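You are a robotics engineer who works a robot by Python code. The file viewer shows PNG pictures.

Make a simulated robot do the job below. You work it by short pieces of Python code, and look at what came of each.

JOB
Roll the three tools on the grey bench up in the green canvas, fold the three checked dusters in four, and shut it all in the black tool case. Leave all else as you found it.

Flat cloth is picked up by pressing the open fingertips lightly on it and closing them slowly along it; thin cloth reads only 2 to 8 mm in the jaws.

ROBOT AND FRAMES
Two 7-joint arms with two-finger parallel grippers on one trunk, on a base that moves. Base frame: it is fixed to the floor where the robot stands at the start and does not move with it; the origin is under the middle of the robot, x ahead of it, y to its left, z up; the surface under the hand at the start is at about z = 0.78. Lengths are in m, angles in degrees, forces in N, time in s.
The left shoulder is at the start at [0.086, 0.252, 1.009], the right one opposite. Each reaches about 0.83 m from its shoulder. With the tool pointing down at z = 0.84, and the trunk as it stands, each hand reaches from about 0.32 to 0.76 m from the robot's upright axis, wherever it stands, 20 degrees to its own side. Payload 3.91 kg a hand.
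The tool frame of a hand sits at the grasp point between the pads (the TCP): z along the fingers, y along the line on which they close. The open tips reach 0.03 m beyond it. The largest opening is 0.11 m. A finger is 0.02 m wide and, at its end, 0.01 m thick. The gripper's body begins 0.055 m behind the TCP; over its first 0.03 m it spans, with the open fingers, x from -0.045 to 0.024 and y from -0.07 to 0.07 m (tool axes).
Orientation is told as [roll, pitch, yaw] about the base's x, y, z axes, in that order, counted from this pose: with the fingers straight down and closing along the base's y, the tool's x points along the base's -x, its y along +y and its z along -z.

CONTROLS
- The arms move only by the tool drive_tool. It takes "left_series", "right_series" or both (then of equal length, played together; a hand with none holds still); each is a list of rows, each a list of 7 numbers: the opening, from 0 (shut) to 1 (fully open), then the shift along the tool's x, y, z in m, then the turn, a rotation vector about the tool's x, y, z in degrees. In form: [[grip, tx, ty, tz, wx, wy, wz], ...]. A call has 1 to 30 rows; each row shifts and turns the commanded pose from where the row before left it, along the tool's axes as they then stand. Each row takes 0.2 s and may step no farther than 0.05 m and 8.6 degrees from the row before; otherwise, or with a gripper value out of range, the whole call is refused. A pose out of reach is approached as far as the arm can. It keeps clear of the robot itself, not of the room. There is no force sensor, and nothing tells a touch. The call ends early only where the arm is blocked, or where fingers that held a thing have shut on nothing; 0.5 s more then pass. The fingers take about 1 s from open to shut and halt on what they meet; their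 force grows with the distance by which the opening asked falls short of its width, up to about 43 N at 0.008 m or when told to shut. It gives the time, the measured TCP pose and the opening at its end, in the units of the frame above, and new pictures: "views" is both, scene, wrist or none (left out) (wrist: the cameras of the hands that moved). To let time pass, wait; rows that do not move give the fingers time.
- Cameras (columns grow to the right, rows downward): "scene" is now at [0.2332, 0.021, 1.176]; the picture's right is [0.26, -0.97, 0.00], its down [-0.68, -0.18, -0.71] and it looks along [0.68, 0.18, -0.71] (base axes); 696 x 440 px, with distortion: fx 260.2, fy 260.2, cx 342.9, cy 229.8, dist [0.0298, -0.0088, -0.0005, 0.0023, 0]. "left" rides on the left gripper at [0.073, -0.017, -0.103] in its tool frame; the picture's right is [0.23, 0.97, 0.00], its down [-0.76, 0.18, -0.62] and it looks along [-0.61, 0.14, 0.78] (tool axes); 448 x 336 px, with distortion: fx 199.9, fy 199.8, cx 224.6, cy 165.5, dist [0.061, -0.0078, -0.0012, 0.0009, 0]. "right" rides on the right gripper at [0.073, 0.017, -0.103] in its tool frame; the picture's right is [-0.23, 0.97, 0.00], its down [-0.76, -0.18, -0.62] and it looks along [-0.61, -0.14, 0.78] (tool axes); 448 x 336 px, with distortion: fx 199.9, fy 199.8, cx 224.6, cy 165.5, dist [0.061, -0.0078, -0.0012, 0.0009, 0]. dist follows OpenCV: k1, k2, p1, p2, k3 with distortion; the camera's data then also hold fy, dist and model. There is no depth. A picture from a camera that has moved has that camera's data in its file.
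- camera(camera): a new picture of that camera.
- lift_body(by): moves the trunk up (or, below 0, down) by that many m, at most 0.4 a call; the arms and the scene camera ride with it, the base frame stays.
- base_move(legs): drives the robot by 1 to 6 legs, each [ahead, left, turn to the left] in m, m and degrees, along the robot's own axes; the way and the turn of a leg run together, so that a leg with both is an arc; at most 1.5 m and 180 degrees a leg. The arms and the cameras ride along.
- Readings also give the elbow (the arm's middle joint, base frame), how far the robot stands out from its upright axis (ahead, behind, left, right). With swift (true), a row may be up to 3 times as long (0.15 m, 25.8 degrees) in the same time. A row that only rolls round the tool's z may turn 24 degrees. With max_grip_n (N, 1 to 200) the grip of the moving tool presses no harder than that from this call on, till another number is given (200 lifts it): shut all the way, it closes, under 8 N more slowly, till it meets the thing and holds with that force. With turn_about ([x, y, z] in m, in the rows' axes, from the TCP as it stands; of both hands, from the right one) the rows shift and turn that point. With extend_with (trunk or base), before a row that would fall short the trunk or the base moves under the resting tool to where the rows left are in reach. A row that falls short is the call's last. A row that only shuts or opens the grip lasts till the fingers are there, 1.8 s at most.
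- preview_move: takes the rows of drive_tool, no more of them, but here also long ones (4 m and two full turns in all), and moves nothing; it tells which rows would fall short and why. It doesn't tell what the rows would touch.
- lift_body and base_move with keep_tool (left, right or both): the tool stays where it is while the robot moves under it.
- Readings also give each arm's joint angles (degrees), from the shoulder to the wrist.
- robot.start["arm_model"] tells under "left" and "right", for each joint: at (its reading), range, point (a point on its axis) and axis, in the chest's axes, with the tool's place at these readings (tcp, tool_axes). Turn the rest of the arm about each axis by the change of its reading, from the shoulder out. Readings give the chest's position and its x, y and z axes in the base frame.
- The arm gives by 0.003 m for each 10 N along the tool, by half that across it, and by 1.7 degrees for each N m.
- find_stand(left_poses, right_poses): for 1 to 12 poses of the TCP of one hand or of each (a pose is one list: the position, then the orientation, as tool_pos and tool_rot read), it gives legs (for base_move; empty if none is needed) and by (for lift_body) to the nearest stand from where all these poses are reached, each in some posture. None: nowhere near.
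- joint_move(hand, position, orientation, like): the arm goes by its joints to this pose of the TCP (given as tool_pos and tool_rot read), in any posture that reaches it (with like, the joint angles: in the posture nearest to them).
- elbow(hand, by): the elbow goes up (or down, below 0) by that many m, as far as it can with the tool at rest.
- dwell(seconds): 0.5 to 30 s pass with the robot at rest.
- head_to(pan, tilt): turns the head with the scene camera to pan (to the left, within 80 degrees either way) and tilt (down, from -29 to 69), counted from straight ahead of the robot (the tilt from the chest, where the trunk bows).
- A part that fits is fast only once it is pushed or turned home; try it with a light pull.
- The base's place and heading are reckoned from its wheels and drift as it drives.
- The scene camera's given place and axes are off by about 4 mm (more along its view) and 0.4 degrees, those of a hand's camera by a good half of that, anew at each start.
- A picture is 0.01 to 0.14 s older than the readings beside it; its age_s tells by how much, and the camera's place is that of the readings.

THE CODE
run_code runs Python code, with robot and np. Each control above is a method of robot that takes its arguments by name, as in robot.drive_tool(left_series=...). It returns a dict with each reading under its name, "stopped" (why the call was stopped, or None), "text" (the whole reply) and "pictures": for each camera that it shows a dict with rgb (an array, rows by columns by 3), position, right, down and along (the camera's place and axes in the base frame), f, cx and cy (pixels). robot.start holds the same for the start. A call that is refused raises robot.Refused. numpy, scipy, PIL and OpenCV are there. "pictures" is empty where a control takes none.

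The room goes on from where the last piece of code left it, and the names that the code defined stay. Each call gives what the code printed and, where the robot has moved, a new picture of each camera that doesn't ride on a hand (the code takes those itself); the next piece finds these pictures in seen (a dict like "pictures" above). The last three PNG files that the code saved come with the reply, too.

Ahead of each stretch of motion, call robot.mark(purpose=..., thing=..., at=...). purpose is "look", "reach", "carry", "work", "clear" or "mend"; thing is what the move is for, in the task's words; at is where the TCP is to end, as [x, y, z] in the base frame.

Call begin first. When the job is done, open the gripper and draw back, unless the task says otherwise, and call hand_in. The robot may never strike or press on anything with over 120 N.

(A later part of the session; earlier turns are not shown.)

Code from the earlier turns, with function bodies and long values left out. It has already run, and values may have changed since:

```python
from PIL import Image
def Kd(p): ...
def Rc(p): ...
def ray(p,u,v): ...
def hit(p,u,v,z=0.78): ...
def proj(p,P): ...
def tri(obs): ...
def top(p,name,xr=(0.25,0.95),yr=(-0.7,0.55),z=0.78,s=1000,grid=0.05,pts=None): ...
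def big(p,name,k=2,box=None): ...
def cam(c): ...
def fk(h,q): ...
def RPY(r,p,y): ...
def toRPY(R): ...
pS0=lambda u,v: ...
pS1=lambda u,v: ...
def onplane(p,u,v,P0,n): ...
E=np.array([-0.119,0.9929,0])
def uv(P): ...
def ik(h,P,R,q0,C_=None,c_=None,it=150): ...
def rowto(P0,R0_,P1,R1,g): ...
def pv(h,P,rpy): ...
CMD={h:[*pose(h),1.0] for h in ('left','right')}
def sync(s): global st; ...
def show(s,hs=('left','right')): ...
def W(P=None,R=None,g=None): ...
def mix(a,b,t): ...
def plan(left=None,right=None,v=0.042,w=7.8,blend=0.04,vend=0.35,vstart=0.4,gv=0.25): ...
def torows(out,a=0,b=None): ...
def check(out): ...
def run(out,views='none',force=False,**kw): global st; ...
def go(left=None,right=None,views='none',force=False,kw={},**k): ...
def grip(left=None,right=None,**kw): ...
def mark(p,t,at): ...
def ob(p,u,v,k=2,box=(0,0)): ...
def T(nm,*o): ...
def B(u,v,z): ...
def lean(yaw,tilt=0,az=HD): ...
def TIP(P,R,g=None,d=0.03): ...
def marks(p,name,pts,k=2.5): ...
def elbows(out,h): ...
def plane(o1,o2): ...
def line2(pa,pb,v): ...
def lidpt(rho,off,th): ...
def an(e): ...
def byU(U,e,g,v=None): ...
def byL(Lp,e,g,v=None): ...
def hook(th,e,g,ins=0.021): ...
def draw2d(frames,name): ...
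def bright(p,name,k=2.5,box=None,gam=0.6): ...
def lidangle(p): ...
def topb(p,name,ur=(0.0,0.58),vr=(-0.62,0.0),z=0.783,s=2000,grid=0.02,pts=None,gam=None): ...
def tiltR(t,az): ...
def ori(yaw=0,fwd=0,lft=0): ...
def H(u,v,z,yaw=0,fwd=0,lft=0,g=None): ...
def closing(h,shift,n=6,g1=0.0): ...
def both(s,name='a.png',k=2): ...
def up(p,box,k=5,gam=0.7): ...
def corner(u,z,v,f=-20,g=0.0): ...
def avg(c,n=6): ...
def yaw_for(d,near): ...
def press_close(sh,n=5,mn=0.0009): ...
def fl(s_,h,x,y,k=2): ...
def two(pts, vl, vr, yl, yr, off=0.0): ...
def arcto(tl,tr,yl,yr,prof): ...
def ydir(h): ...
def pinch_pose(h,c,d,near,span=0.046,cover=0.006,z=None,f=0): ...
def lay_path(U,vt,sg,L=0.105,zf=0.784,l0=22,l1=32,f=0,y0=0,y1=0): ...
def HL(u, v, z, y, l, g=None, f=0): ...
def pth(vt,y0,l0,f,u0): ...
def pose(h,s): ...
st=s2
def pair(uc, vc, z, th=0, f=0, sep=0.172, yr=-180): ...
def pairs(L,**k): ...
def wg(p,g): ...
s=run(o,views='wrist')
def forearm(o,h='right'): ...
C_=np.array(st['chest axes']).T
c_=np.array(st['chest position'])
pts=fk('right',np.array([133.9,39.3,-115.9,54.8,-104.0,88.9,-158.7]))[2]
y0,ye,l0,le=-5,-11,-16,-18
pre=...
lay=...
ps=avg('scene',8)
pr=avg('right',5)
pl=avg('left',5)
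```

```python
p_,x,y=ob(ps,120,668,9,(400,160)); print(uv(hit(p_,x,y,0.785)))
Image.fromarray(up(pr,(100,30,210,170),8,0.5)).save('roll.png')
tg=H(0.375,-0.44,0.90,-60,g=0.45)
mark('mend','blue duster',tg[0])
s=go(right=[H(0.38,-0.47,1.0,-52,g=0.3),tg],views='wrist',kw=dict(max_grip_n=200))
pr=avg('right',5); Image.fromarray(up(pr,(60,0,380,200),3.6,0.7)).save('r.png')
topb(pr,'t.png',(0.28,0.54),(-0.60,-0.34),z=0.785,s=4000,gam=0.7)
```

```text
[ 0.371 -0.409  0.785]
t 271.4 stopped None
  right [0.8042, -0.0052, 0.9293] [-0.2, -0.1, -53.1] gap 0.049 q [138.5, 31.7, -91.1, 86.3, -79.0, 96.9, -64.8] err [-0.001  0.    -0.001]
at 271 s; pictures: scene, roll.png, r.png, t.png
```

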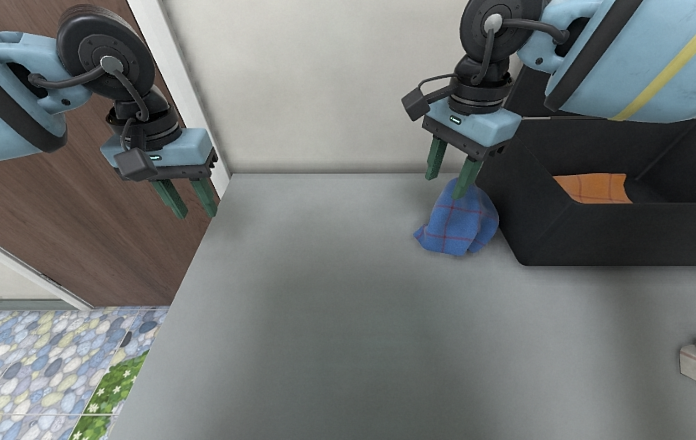

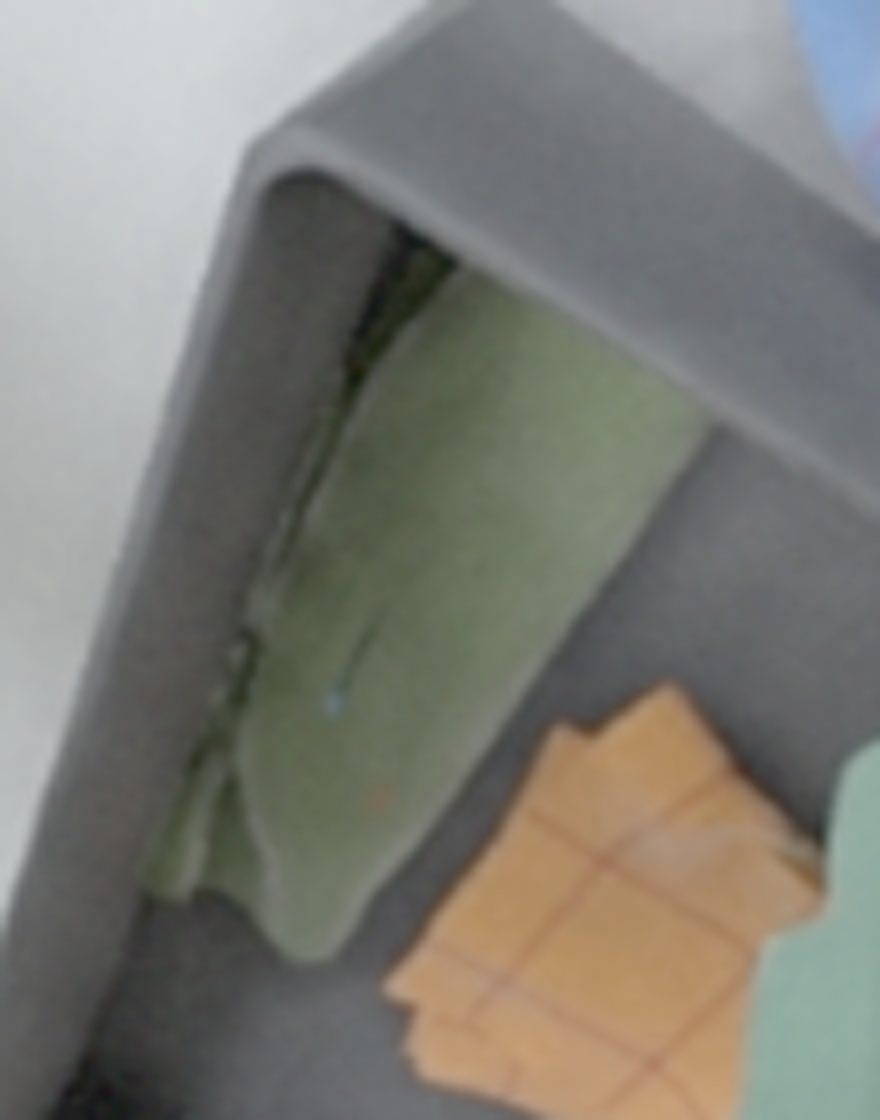

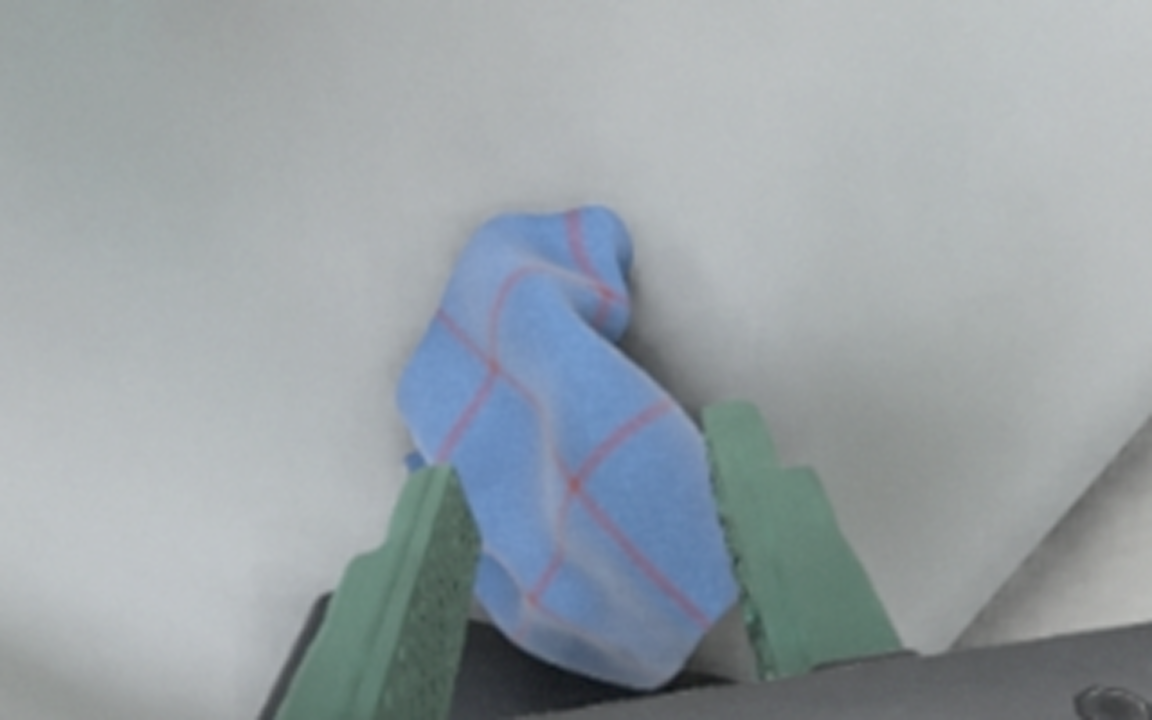

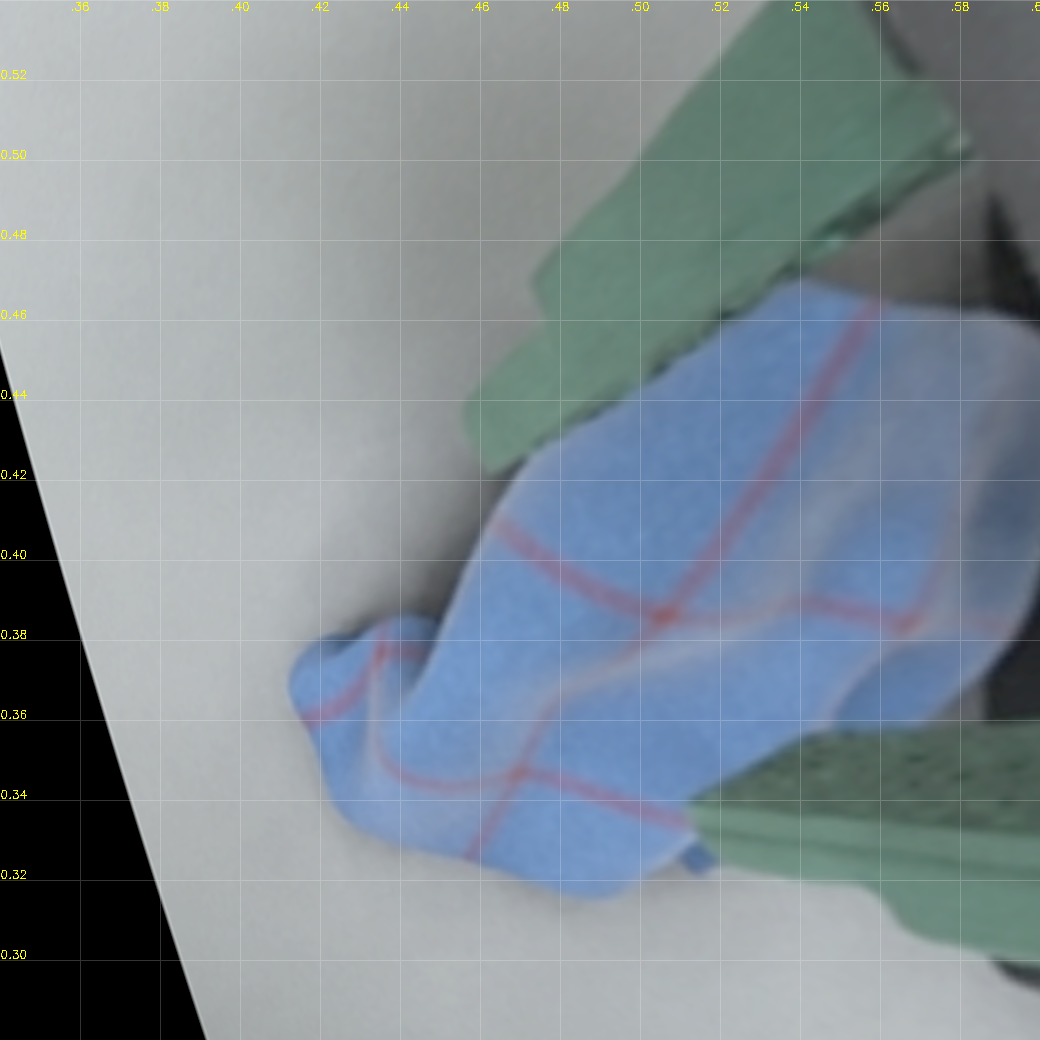

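```python
c=(0.359,-0.425)
tg=H(c[0],c[1],0.7815,-90,g=0.062/0.11)
mark('mend','blue duster',tg[0])
s=go(right=[H(c[0],c[1],0.82,-90,g=0.062/0.11),tg],vend=0.15,blend=0.02)
s=run({'right':closing('right',[0,0,0],9)},views='wrist')
big(s['pictures']['right'],'r0.png',2)
s=go(right=[H(0.355,-0.40,0.84,-90,g=0)],views='wrist',v=0.015,vstart=0.3)
big(s['pictures']['right'],'r.png',2)
ps=avg('scene',4); Image.fromarray(up(ps,(380,150,520,280),7,0.7)).save('s.png')
```

```text
t 273.2 stopped None
  right [0.7871, 0.0079, 0.8106] [-0.1, 0.0, -83.3] gap 0.062 q [129.9, 32.4, -98.0, 93.2, -86.2, 84.4, -29.5] err [ 0.     0.    -0.001]
t 277.4 stopped None
  right [0.7871, 0.0079, 0.811] [-0.2, 0.0, -83.3] gap 0.0032 q [129.9, 32.4, -97.9, 93.1, -86.2, 84.4, -29.5] err [ 0.     0.    -0.001]
t 279.0 stopped None
  right [0.7802, 0.0321, 0.8697] [-0.2, 0.1, -83.3] gap 0.0032 q [134.4, 29.3, -94.3, 92.0, -81.8, 89.9, -27.4] err [ 0.  0. -0.]
at 279 s; pictures: scene, r0.png, r.png, s.png
```

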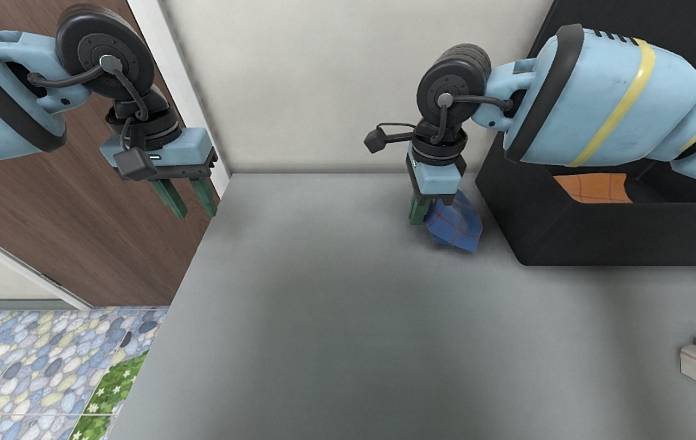

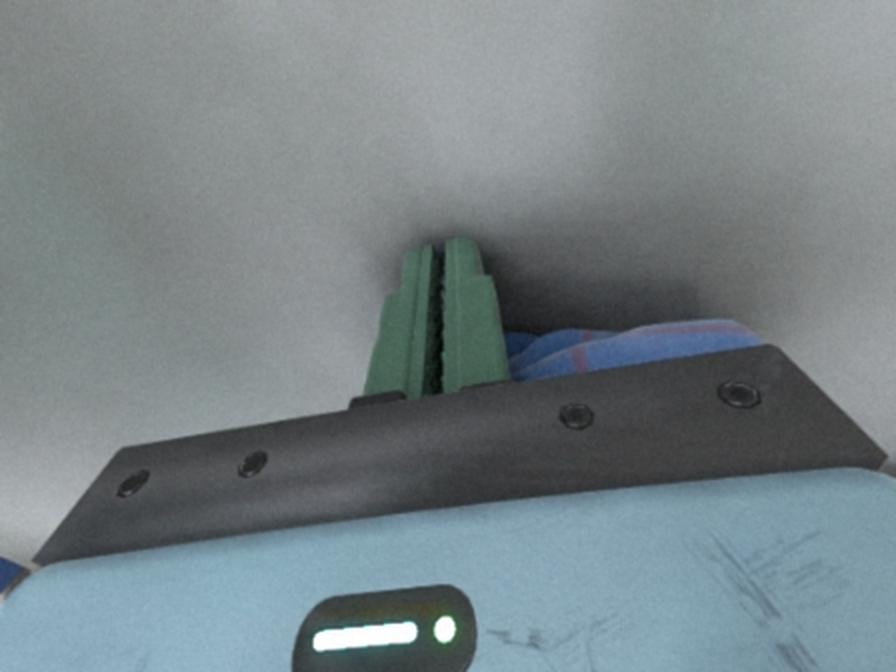

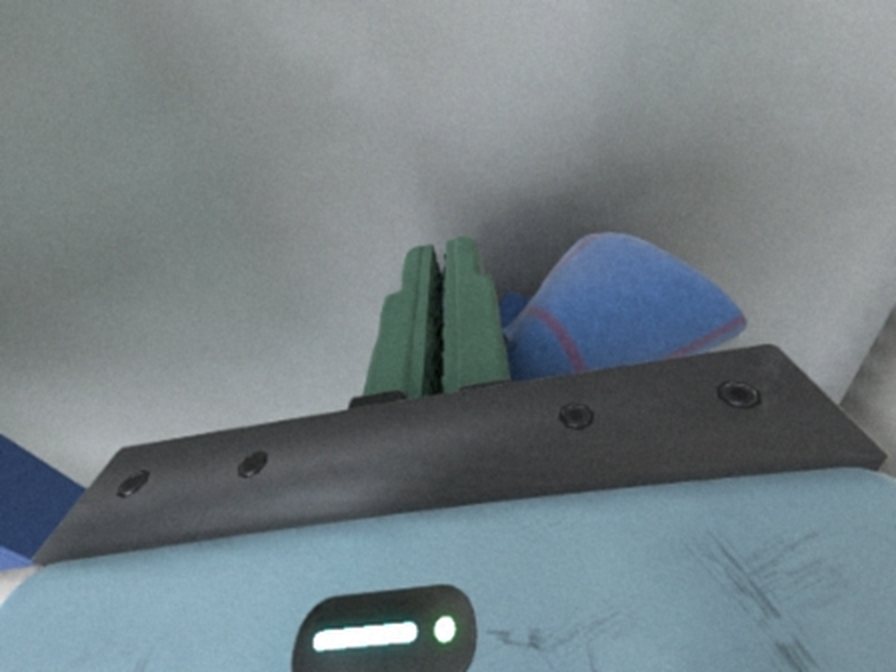

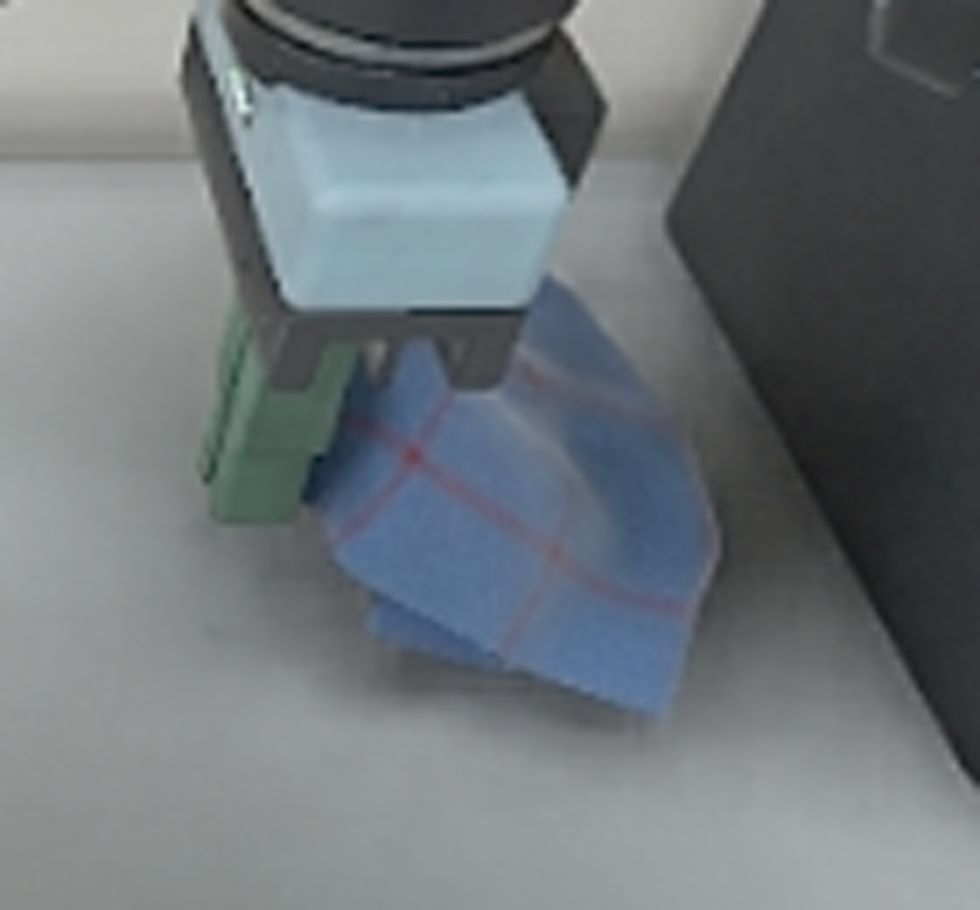

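```python
tg=H(0.38,-0.33,1.0,-90,6,g=0)
mark('mend','blue duster',tg[0])
s=go(right=[tg],views='wrist',v=0.018,vstart=0.3)
big(s['pictures']['right'],'r.png',2)
ps=avg('scene',4); Image.fromarray(up(ps,(320,60,520,290),4.5,0.7)).save('s.png')
```

```text
t 282.3 stopped None
  right [0.7936, 0.1037, 1.029] [6.1, 0.1, -83.3] gap 0.0032 q [147.8, 14.5, -87.8, 73.1, -76.3, 100.5, -29.7] err [ 0.    -0.001 -0.001]
at 283 s; pictures: scene, r.png, s.png
```

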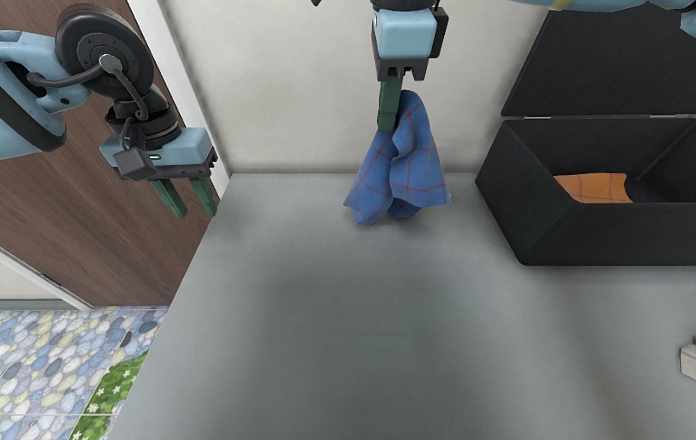

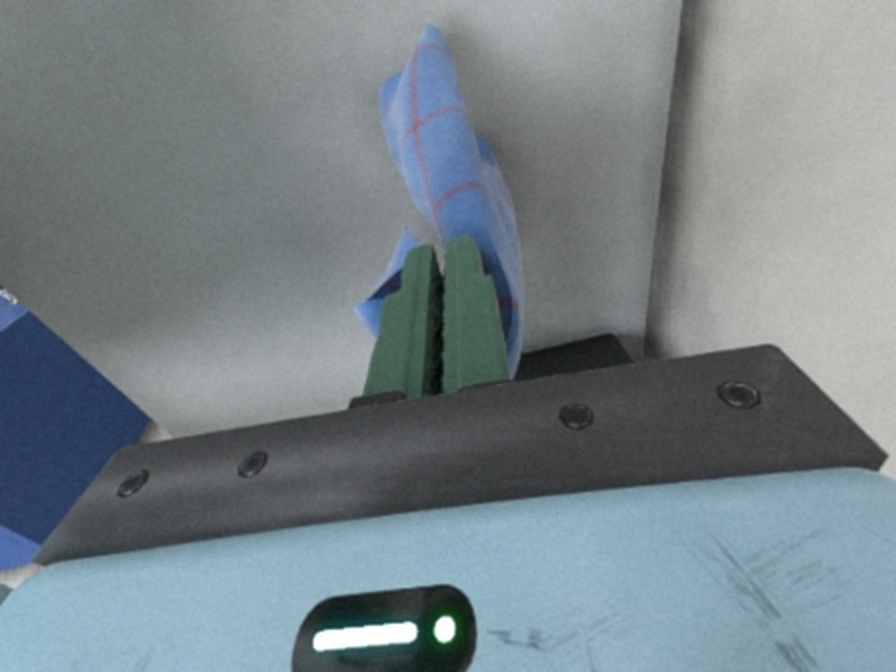

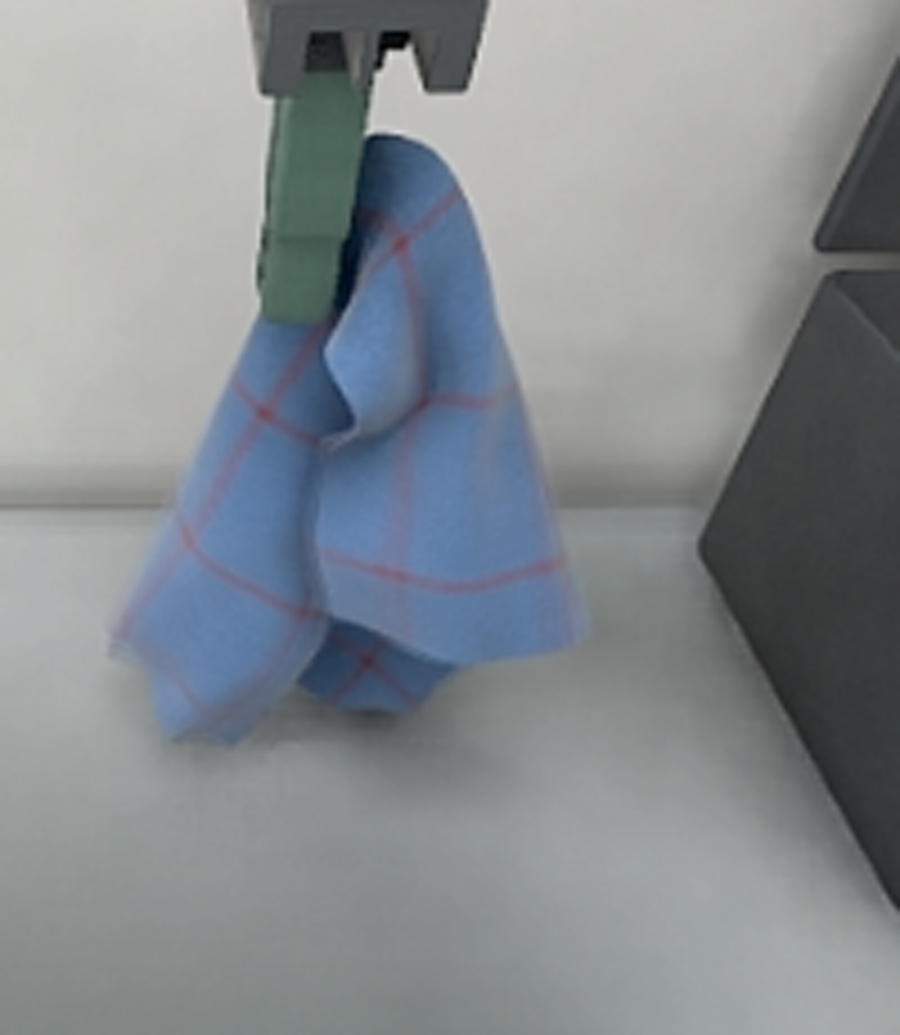

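```python
tg=H(0.37,-0.25,1.09,-90,14,g=0)
mark('mend','blue duster',tg[0])
s=go(right=[tg],views='wrist',v=0.018,vstart=0.3)
big(s['pictures']['right'],'r.png',2)
ps=avg('scene',4); Image.fromarray(up(ps,(230,0,450,260),4,0.7)).save('s.png')
pl=avg('left',3); big(pl,'l.png',2)
```

```text
t 285.7 stopped None
  right [0.7703, 0.1813, 1.119] [14.0, 0.1, -83.3] gap 0.0032 q [156.7, 0.2, -84.7, 58.0, -77.6, 103.6, -29.6] err [ 0.    -0.001 -0.   ]
at 287 s; pictures: scene, r.png, s.png, l.png
```

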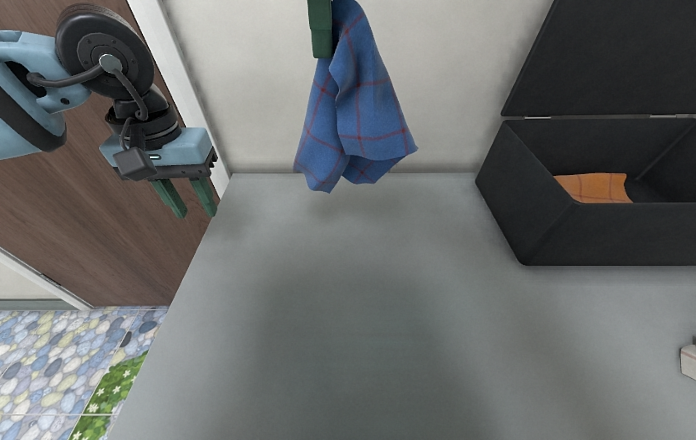

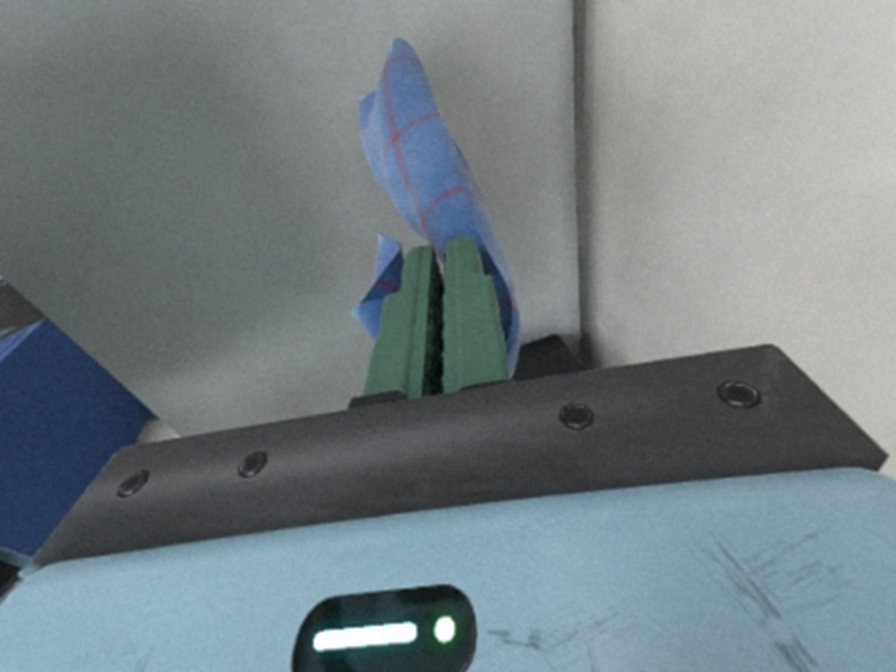

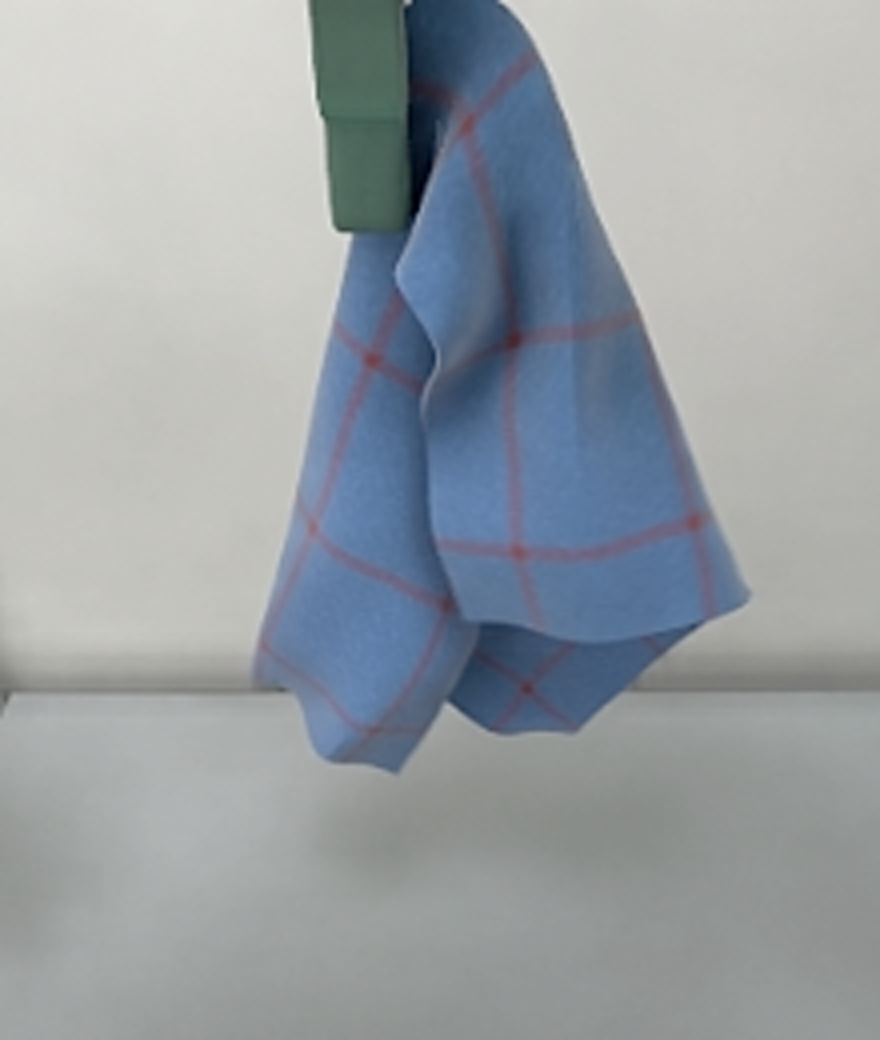

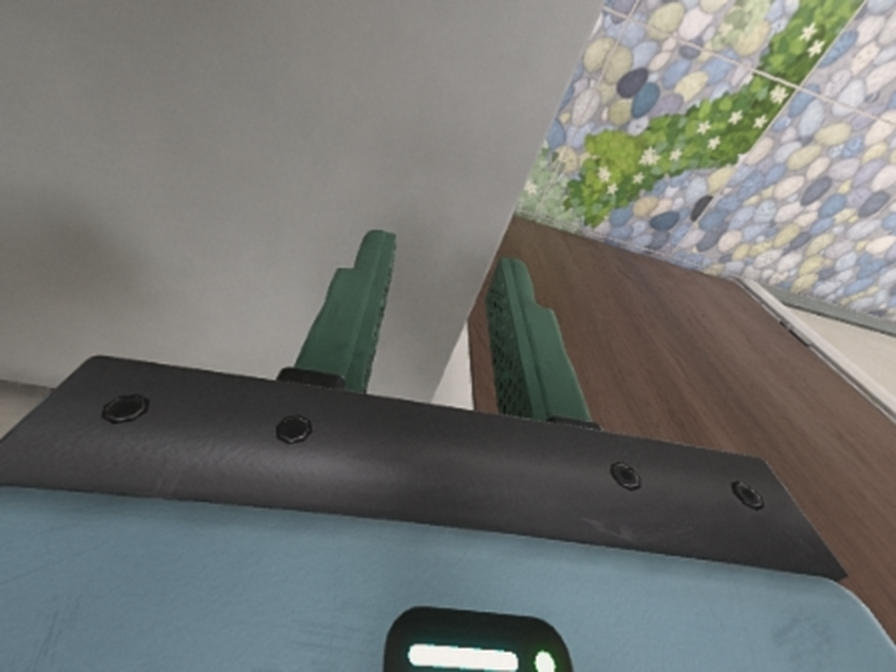

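```python
pts=[H(0.29,-0.275,1.035,-95,12),H(0.33,-0.305,0.975,-100,8),H(0.41,-0.365,0.89,-110,3),H(0.485,-0.42,0.815,-115,0)]
o=plan(right=pts,v=0.028,vstart=0.3,blend=0.03); print(check(o)[:200])
mark('mend','blue duster',pts[-1][0])
s=run(o,views='wrist')
ps=avg('scene',5); Image.fromarray(up(ps,(280,130,520,320),4.5,0.7)).save('s.png')
topb(ps,'t.png',(0.18,0.56),(-0.60,-0.18),z=0.783,s=2600,gam=0.7)
```

```text
every row is in reach
t 290.9 stopped None
  right [0.9117, 0.027, 0.8443] [0.0, 0.1, -108.2] gap 0.0032 q [130.3, 13.5, -96.6, 48.5, -82.7, 89.1, -30.2] err [ 0.    -0.001 -0.001]
at 291 s; pictures: scene, s.png, t.png
```

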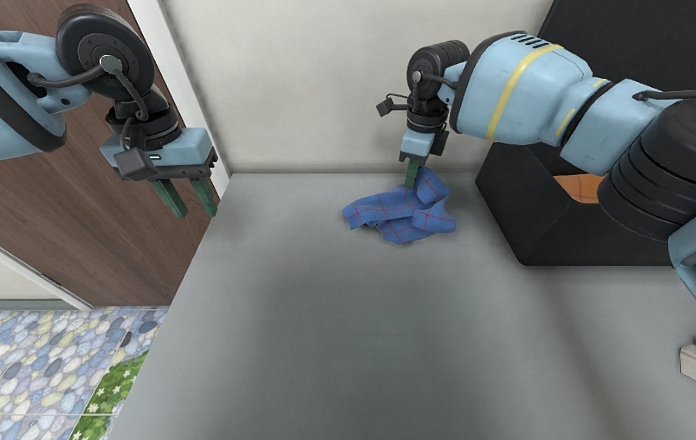

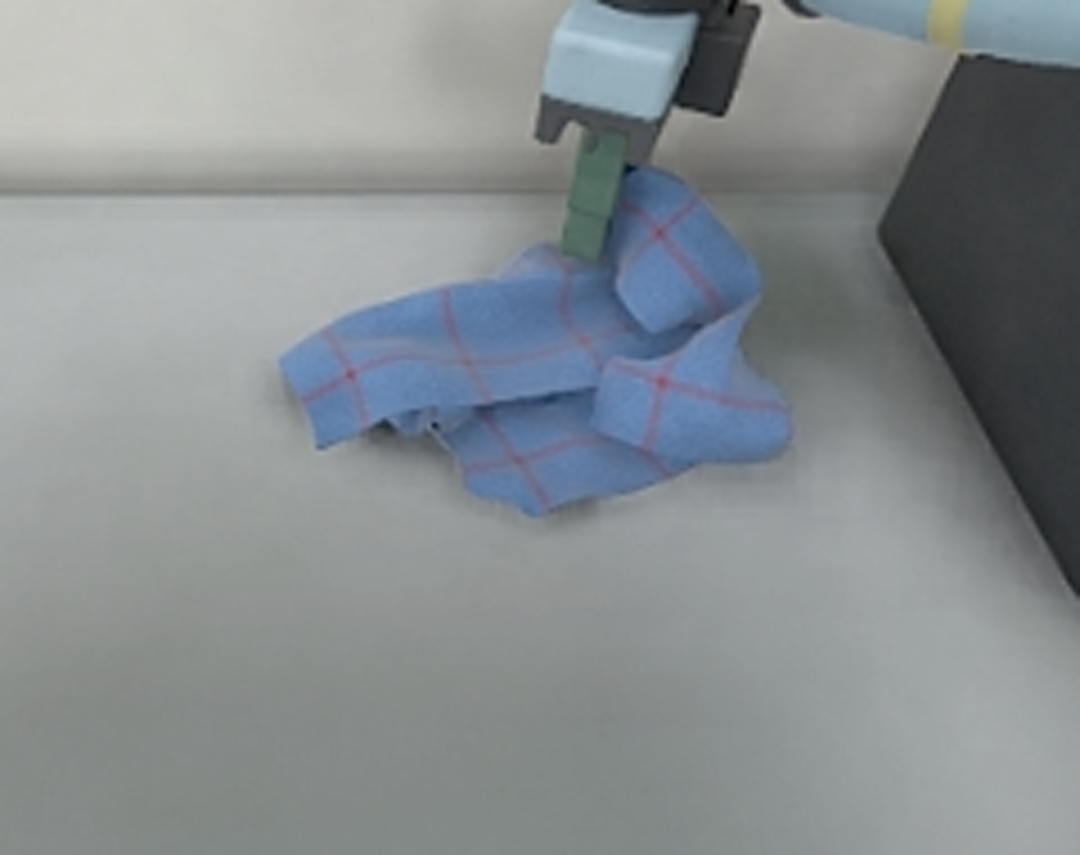

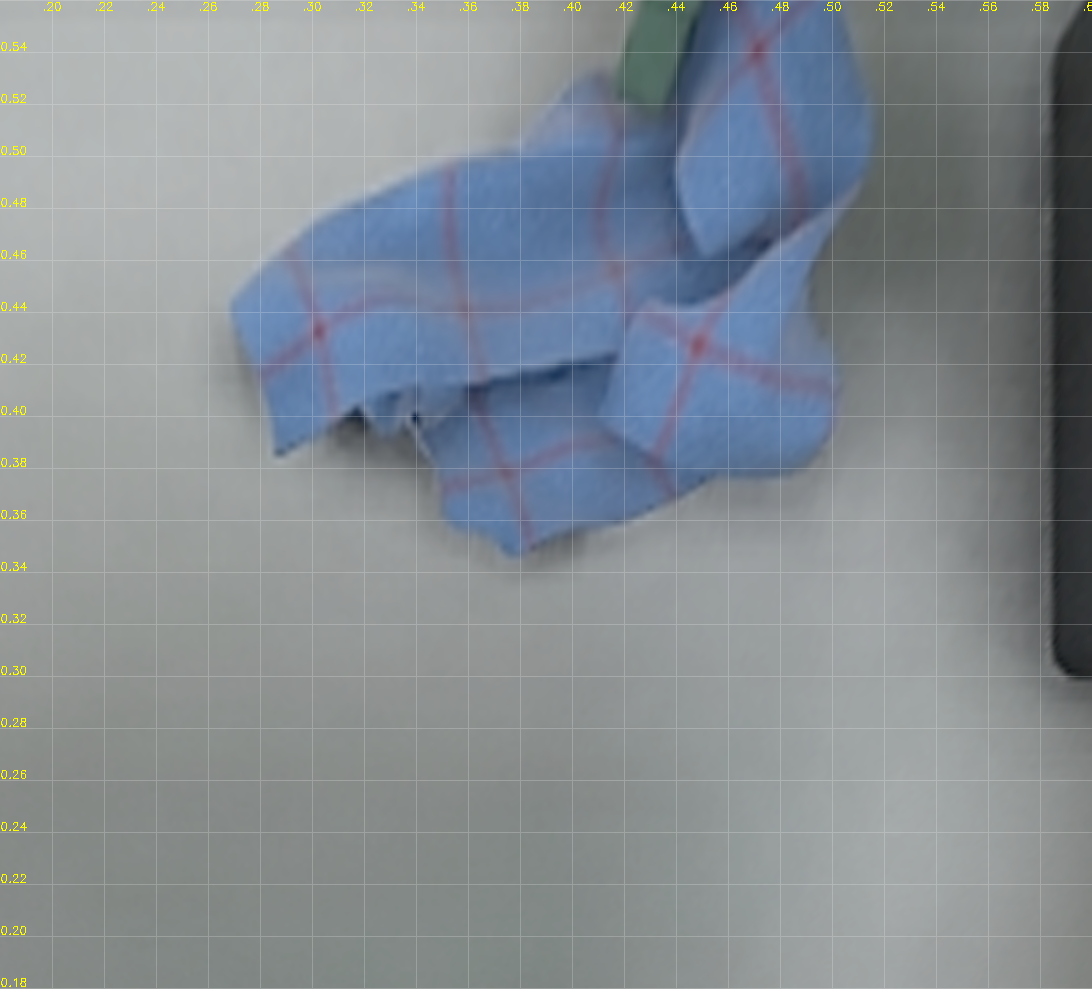

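```python
Bc=np.array([0.383,-0.289]); d1=np.array([0.43,-0.90]); n1=np.array([0.92,0.39])
pp,sh=pinch_pose('left',Bc+0.013*n1,d1,25,0.046,0.005)
hov=(pp[0]+[0,0,0.045],pp[1],pp[2])
s=go(right=[H(0.485,-0.42,0.818,-115,g=0.3)],gv=0.12)
mark('reach','blue duster',pp[0])
Rp=[H(0.483,-0.405,0.885,-112,g=0.35),H(0.40,-0.47,0.93,-80,g=0.45),H(0.33,-0.52,0.95,-60,g=0.45)]
Lp=[H(0.345,-0.10,0.875,10,g=0.4),H(0.39,-0.24,0.86,20),hov]
s=go(left=Lp,right=Rp,views='wrist')
pl=avg('left',5); Image.fromarray(up(pl,(60,0,380,200),3.6,0.7)[::-1,::-1]).save('l.png')
topb(pl,'t.png',(0.33,0.51),(-0.42,-0.22),z=0.783,s=5000,gam=0.7,pts=[Bc,uv(pp[0])[:2]])
ps=avg('scene',5)
```

```text
t 292.0 stopped None
  right [0.9115, 0.0271, 0.8476] [0.1, 0.1, -108.2] gap 0.033 q [130.6, 13.6, -96.6, 48.7, -82.6, 89.3, -30.1] err [-0.    -0.001 -0.   ]
t 294.6 stopped None
  left [0.8209, 0.1286, 0.8557] [-0.1, 0.2, 32.3] gap 0.0457 q [131.3, -3.4, -94.4, 53.7, -82.1, 89.7, -97.9] err [-0.  0. -0.]
  right [0.7692, -0.091, 0.9799] [0.0, 0.1, -53.3] gap 0.049 q [143.5, 45.7, -88.0, 96.4, -75.2, 103.4, -67.1] err [-0.    -0.001 -0.   ]
at 295 s; pictures: scene, l.png, t.png
```

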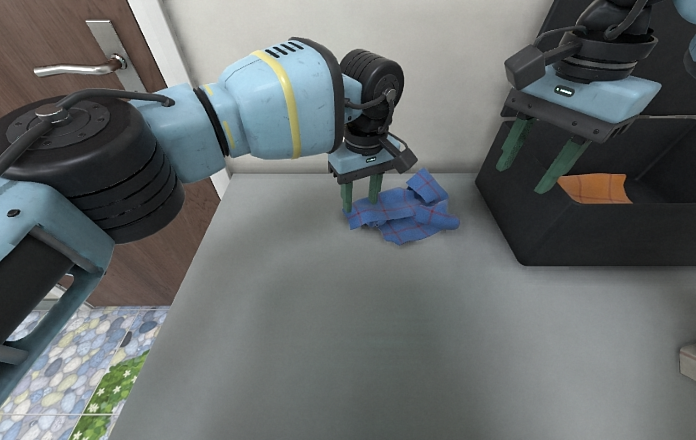

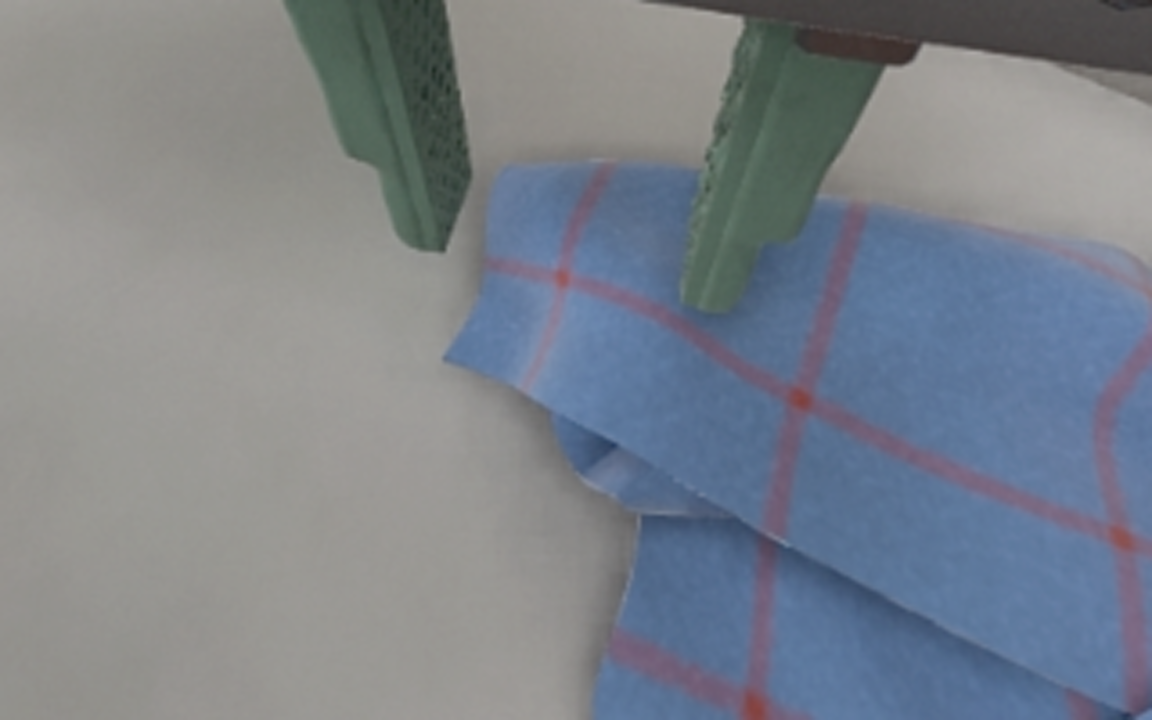

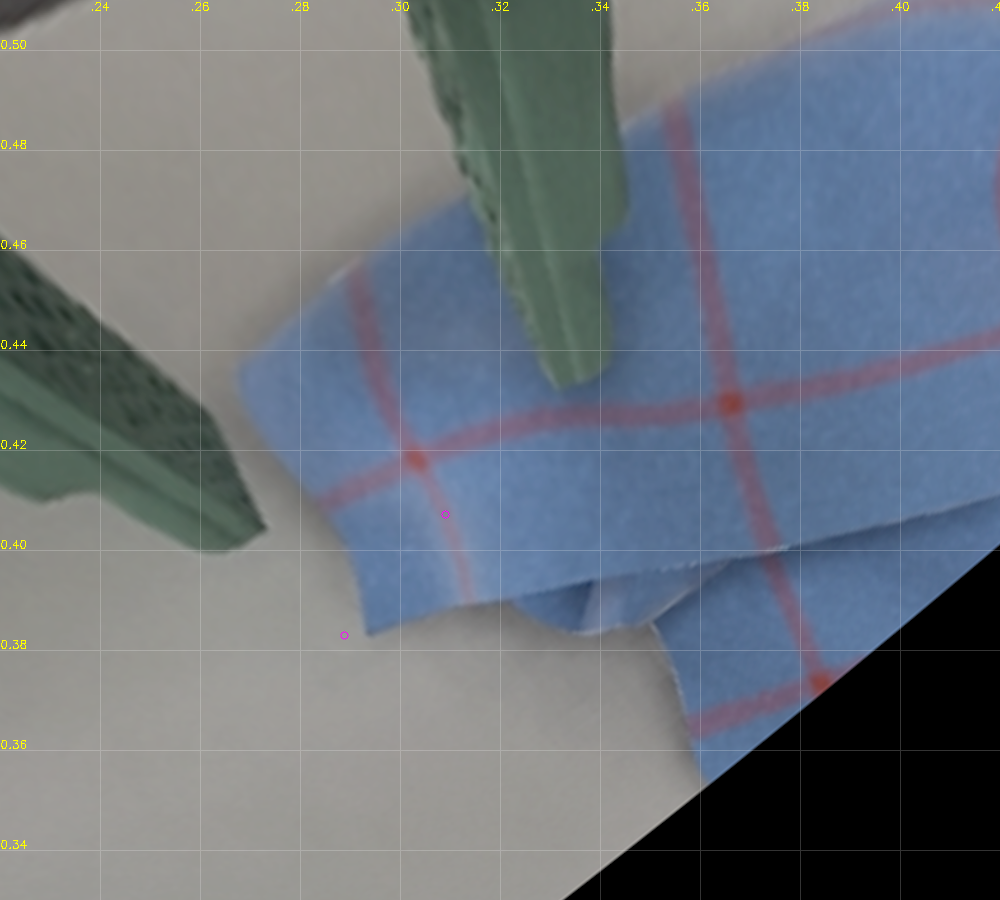

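```python
X=T('cross',ob(ps,350,374,4.5,(280,130)),(pl,380-(563+.5)/3.6-.5,200-(279+.5)/3.6-.5))
X=T('cross2',ob(ps,465,362,4.5,(280,130)),(pl,380-(800+.5)/3.6-.5,200-(399+.5)/3.6-.5))
Bc=np.array([0.383,-0.293]); d1=np.array([0.2,-0.98]); n1=np.array([0.98,0.2])
pp,sh=pinch_pose('left',Bc+0.012*n1,d1,12,0.046,0.002)
s=go(left=[(pp[0]+[0,0,0.03],pp[1],pp[2]),pp],vend=0.15,blend=0.008,v=0.02)
mark('work','blue duster',pp[0]+sh)
s=press_close({'left':sh},10)
big(s['pictures']['left'],'l0.png',2)
if s['left_finger_gap']>0.0015:
    s=go(left=[(CMD['left'][0]+0.02*E+[0,0,0.035],None,None)],views='wrist',v=0.012,vstart=0.3)
    big(s['pictures']['left'],'l.png',2)
```

```text
cross [0.828 0.134 0.798] uv [ 0.415 -0.304  0.798] [0.004 0.004]
cross2 [0.844 0.08  0.798] uv [ 0.424 -0.36   0.798] [0.006 0.006]
t 295.9 stopped None
  left [0.8147, 0.1212, 0.8159] [-0.6, -0.1, 18.3] gap 0.0455 q [127.5, -3.1, -95.6, 56.0, -84.7, 86.0, -109.7] err [ 0.    -0.001  0.005]
t 298.6 stopped None
  left [0.8215, 0.1007, 0.8157] [-0.2, -0.2, 18.4] gap 0.003 q [127.2, -8.5, -95.5, 48.3, -84.7, 86.8, -112.0] err [-0.     0.001  0.005]
t 300.1 stopped None
  left [0.819, 0.1196, 0.8461] [-0.1, -0.2, 18.4] gap 0.0027 q [130.1, -4.4, -94.1, 53.5, -83.5, 89.2, -110.9] err [-0. -0.  0.]
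at 300 s; pictures: scene, l0.png, l.png
```

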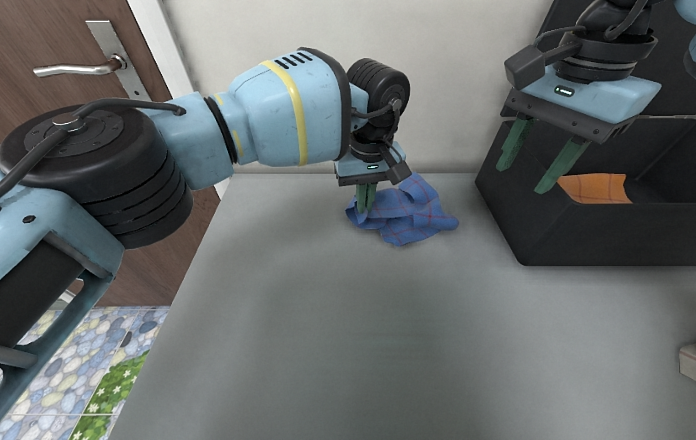

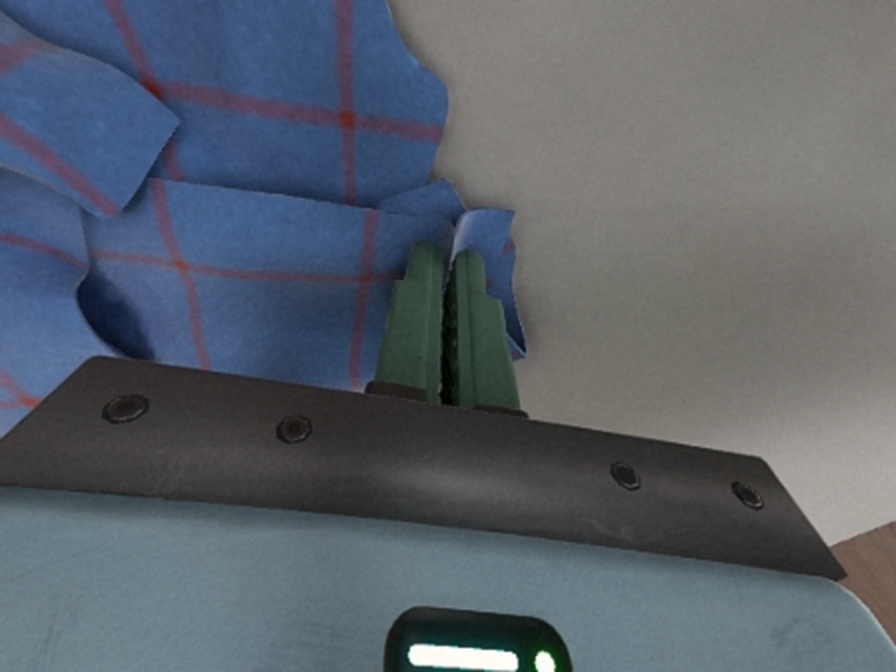

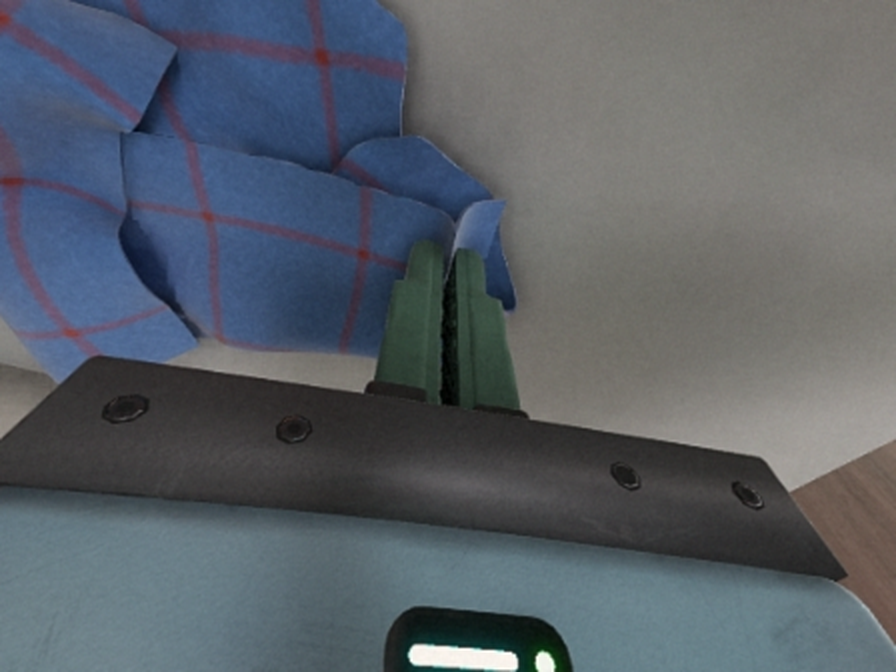

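```python
pts=[H(0.345,-0.24,0.87,10),H(0.26,-0.16,0.84,8),H(0.205,-0.105,0.80,8)]
o=plan(left=pts,v=0.024,vstart=0.3,blend=0.05); print(check(o)[:200])
mark('work','blue duster',pts[-1][0])
s=run(o,views='wrist')
ps=avg('scene',5); topb(ps,'t.png',(0.08,0.56),(-0.56,-0.04),z=0.783,s=2200,gam=0.7)
```

```text
every row is in reach
t 303.6 stopped None
  left [0.5958, 0.307, 0.8297] [0.1, -0.1, 14.7] gap 0.0027 q [132.3, 45.1, -96.0, 128.9, -86.7, 86.3, -88.8] err [-0. -0. -0.]
at 304 s; pictures: scene, t.png
```

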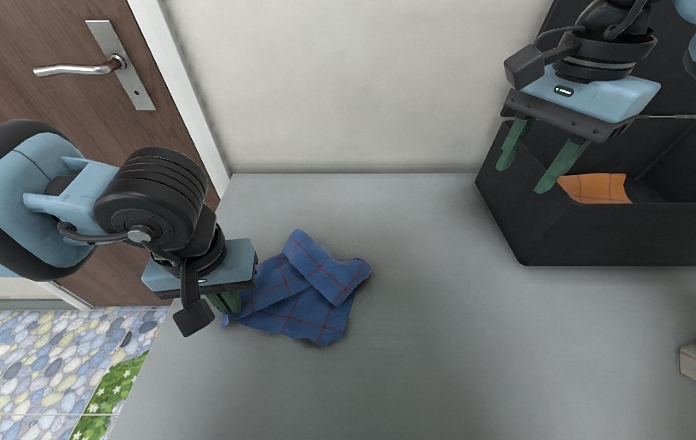

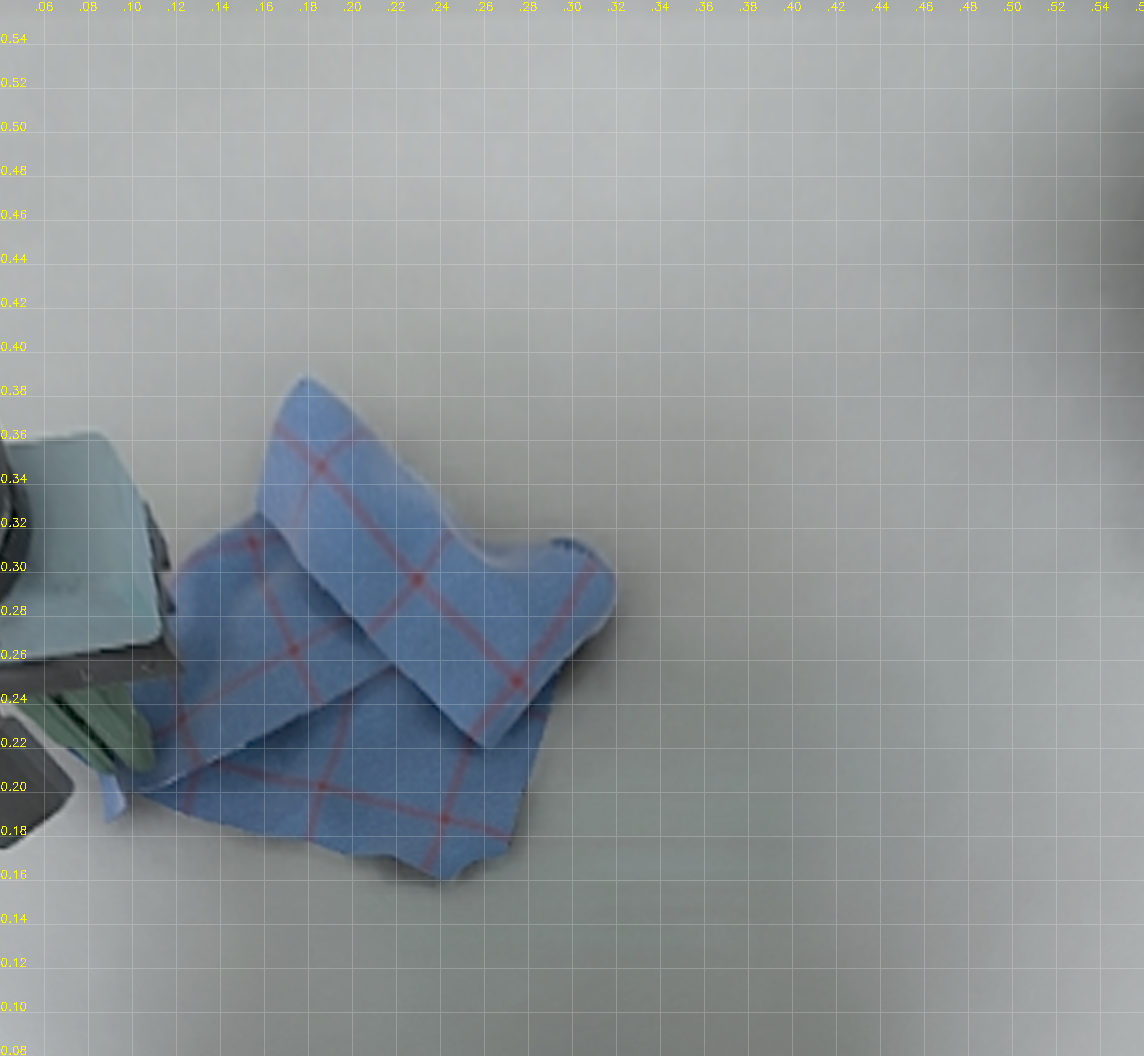

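```python
pts=[H(0.27,-0.15,0.93,5,5),H(0.34,-0.20,1.08,0,18),H(0.38,-0.22,1.19,0,32)]
o=plan(left=pts,v=0.026,vstart=0.3,blend=0.05); print(check(o)[:200])
mark('work','blue duster',pts[-1][0])
s=run(o,views='wrist')
ps=avg('scene',4); Image.fromarray(up(ps,(170,0,470,280),3.6,0.7)).save('s.png')
pr=avg('right',3); big(pr,'r.png',2); big(s['pictures']['left'],'l.png',2)
```

```text
every row is in reach
t 307.6 stopped None
  left [0.7673, 0.2118, 1.2154] [-0.1, -32.2, 6.9] gap 0.0027 q [165.1, 11.5, -82.4, 68.4, -86.2, 101.1, -122.3] err [-0. -0. -0.]
at 309 s; pictures: scene, s.png, r.png, l.png
```

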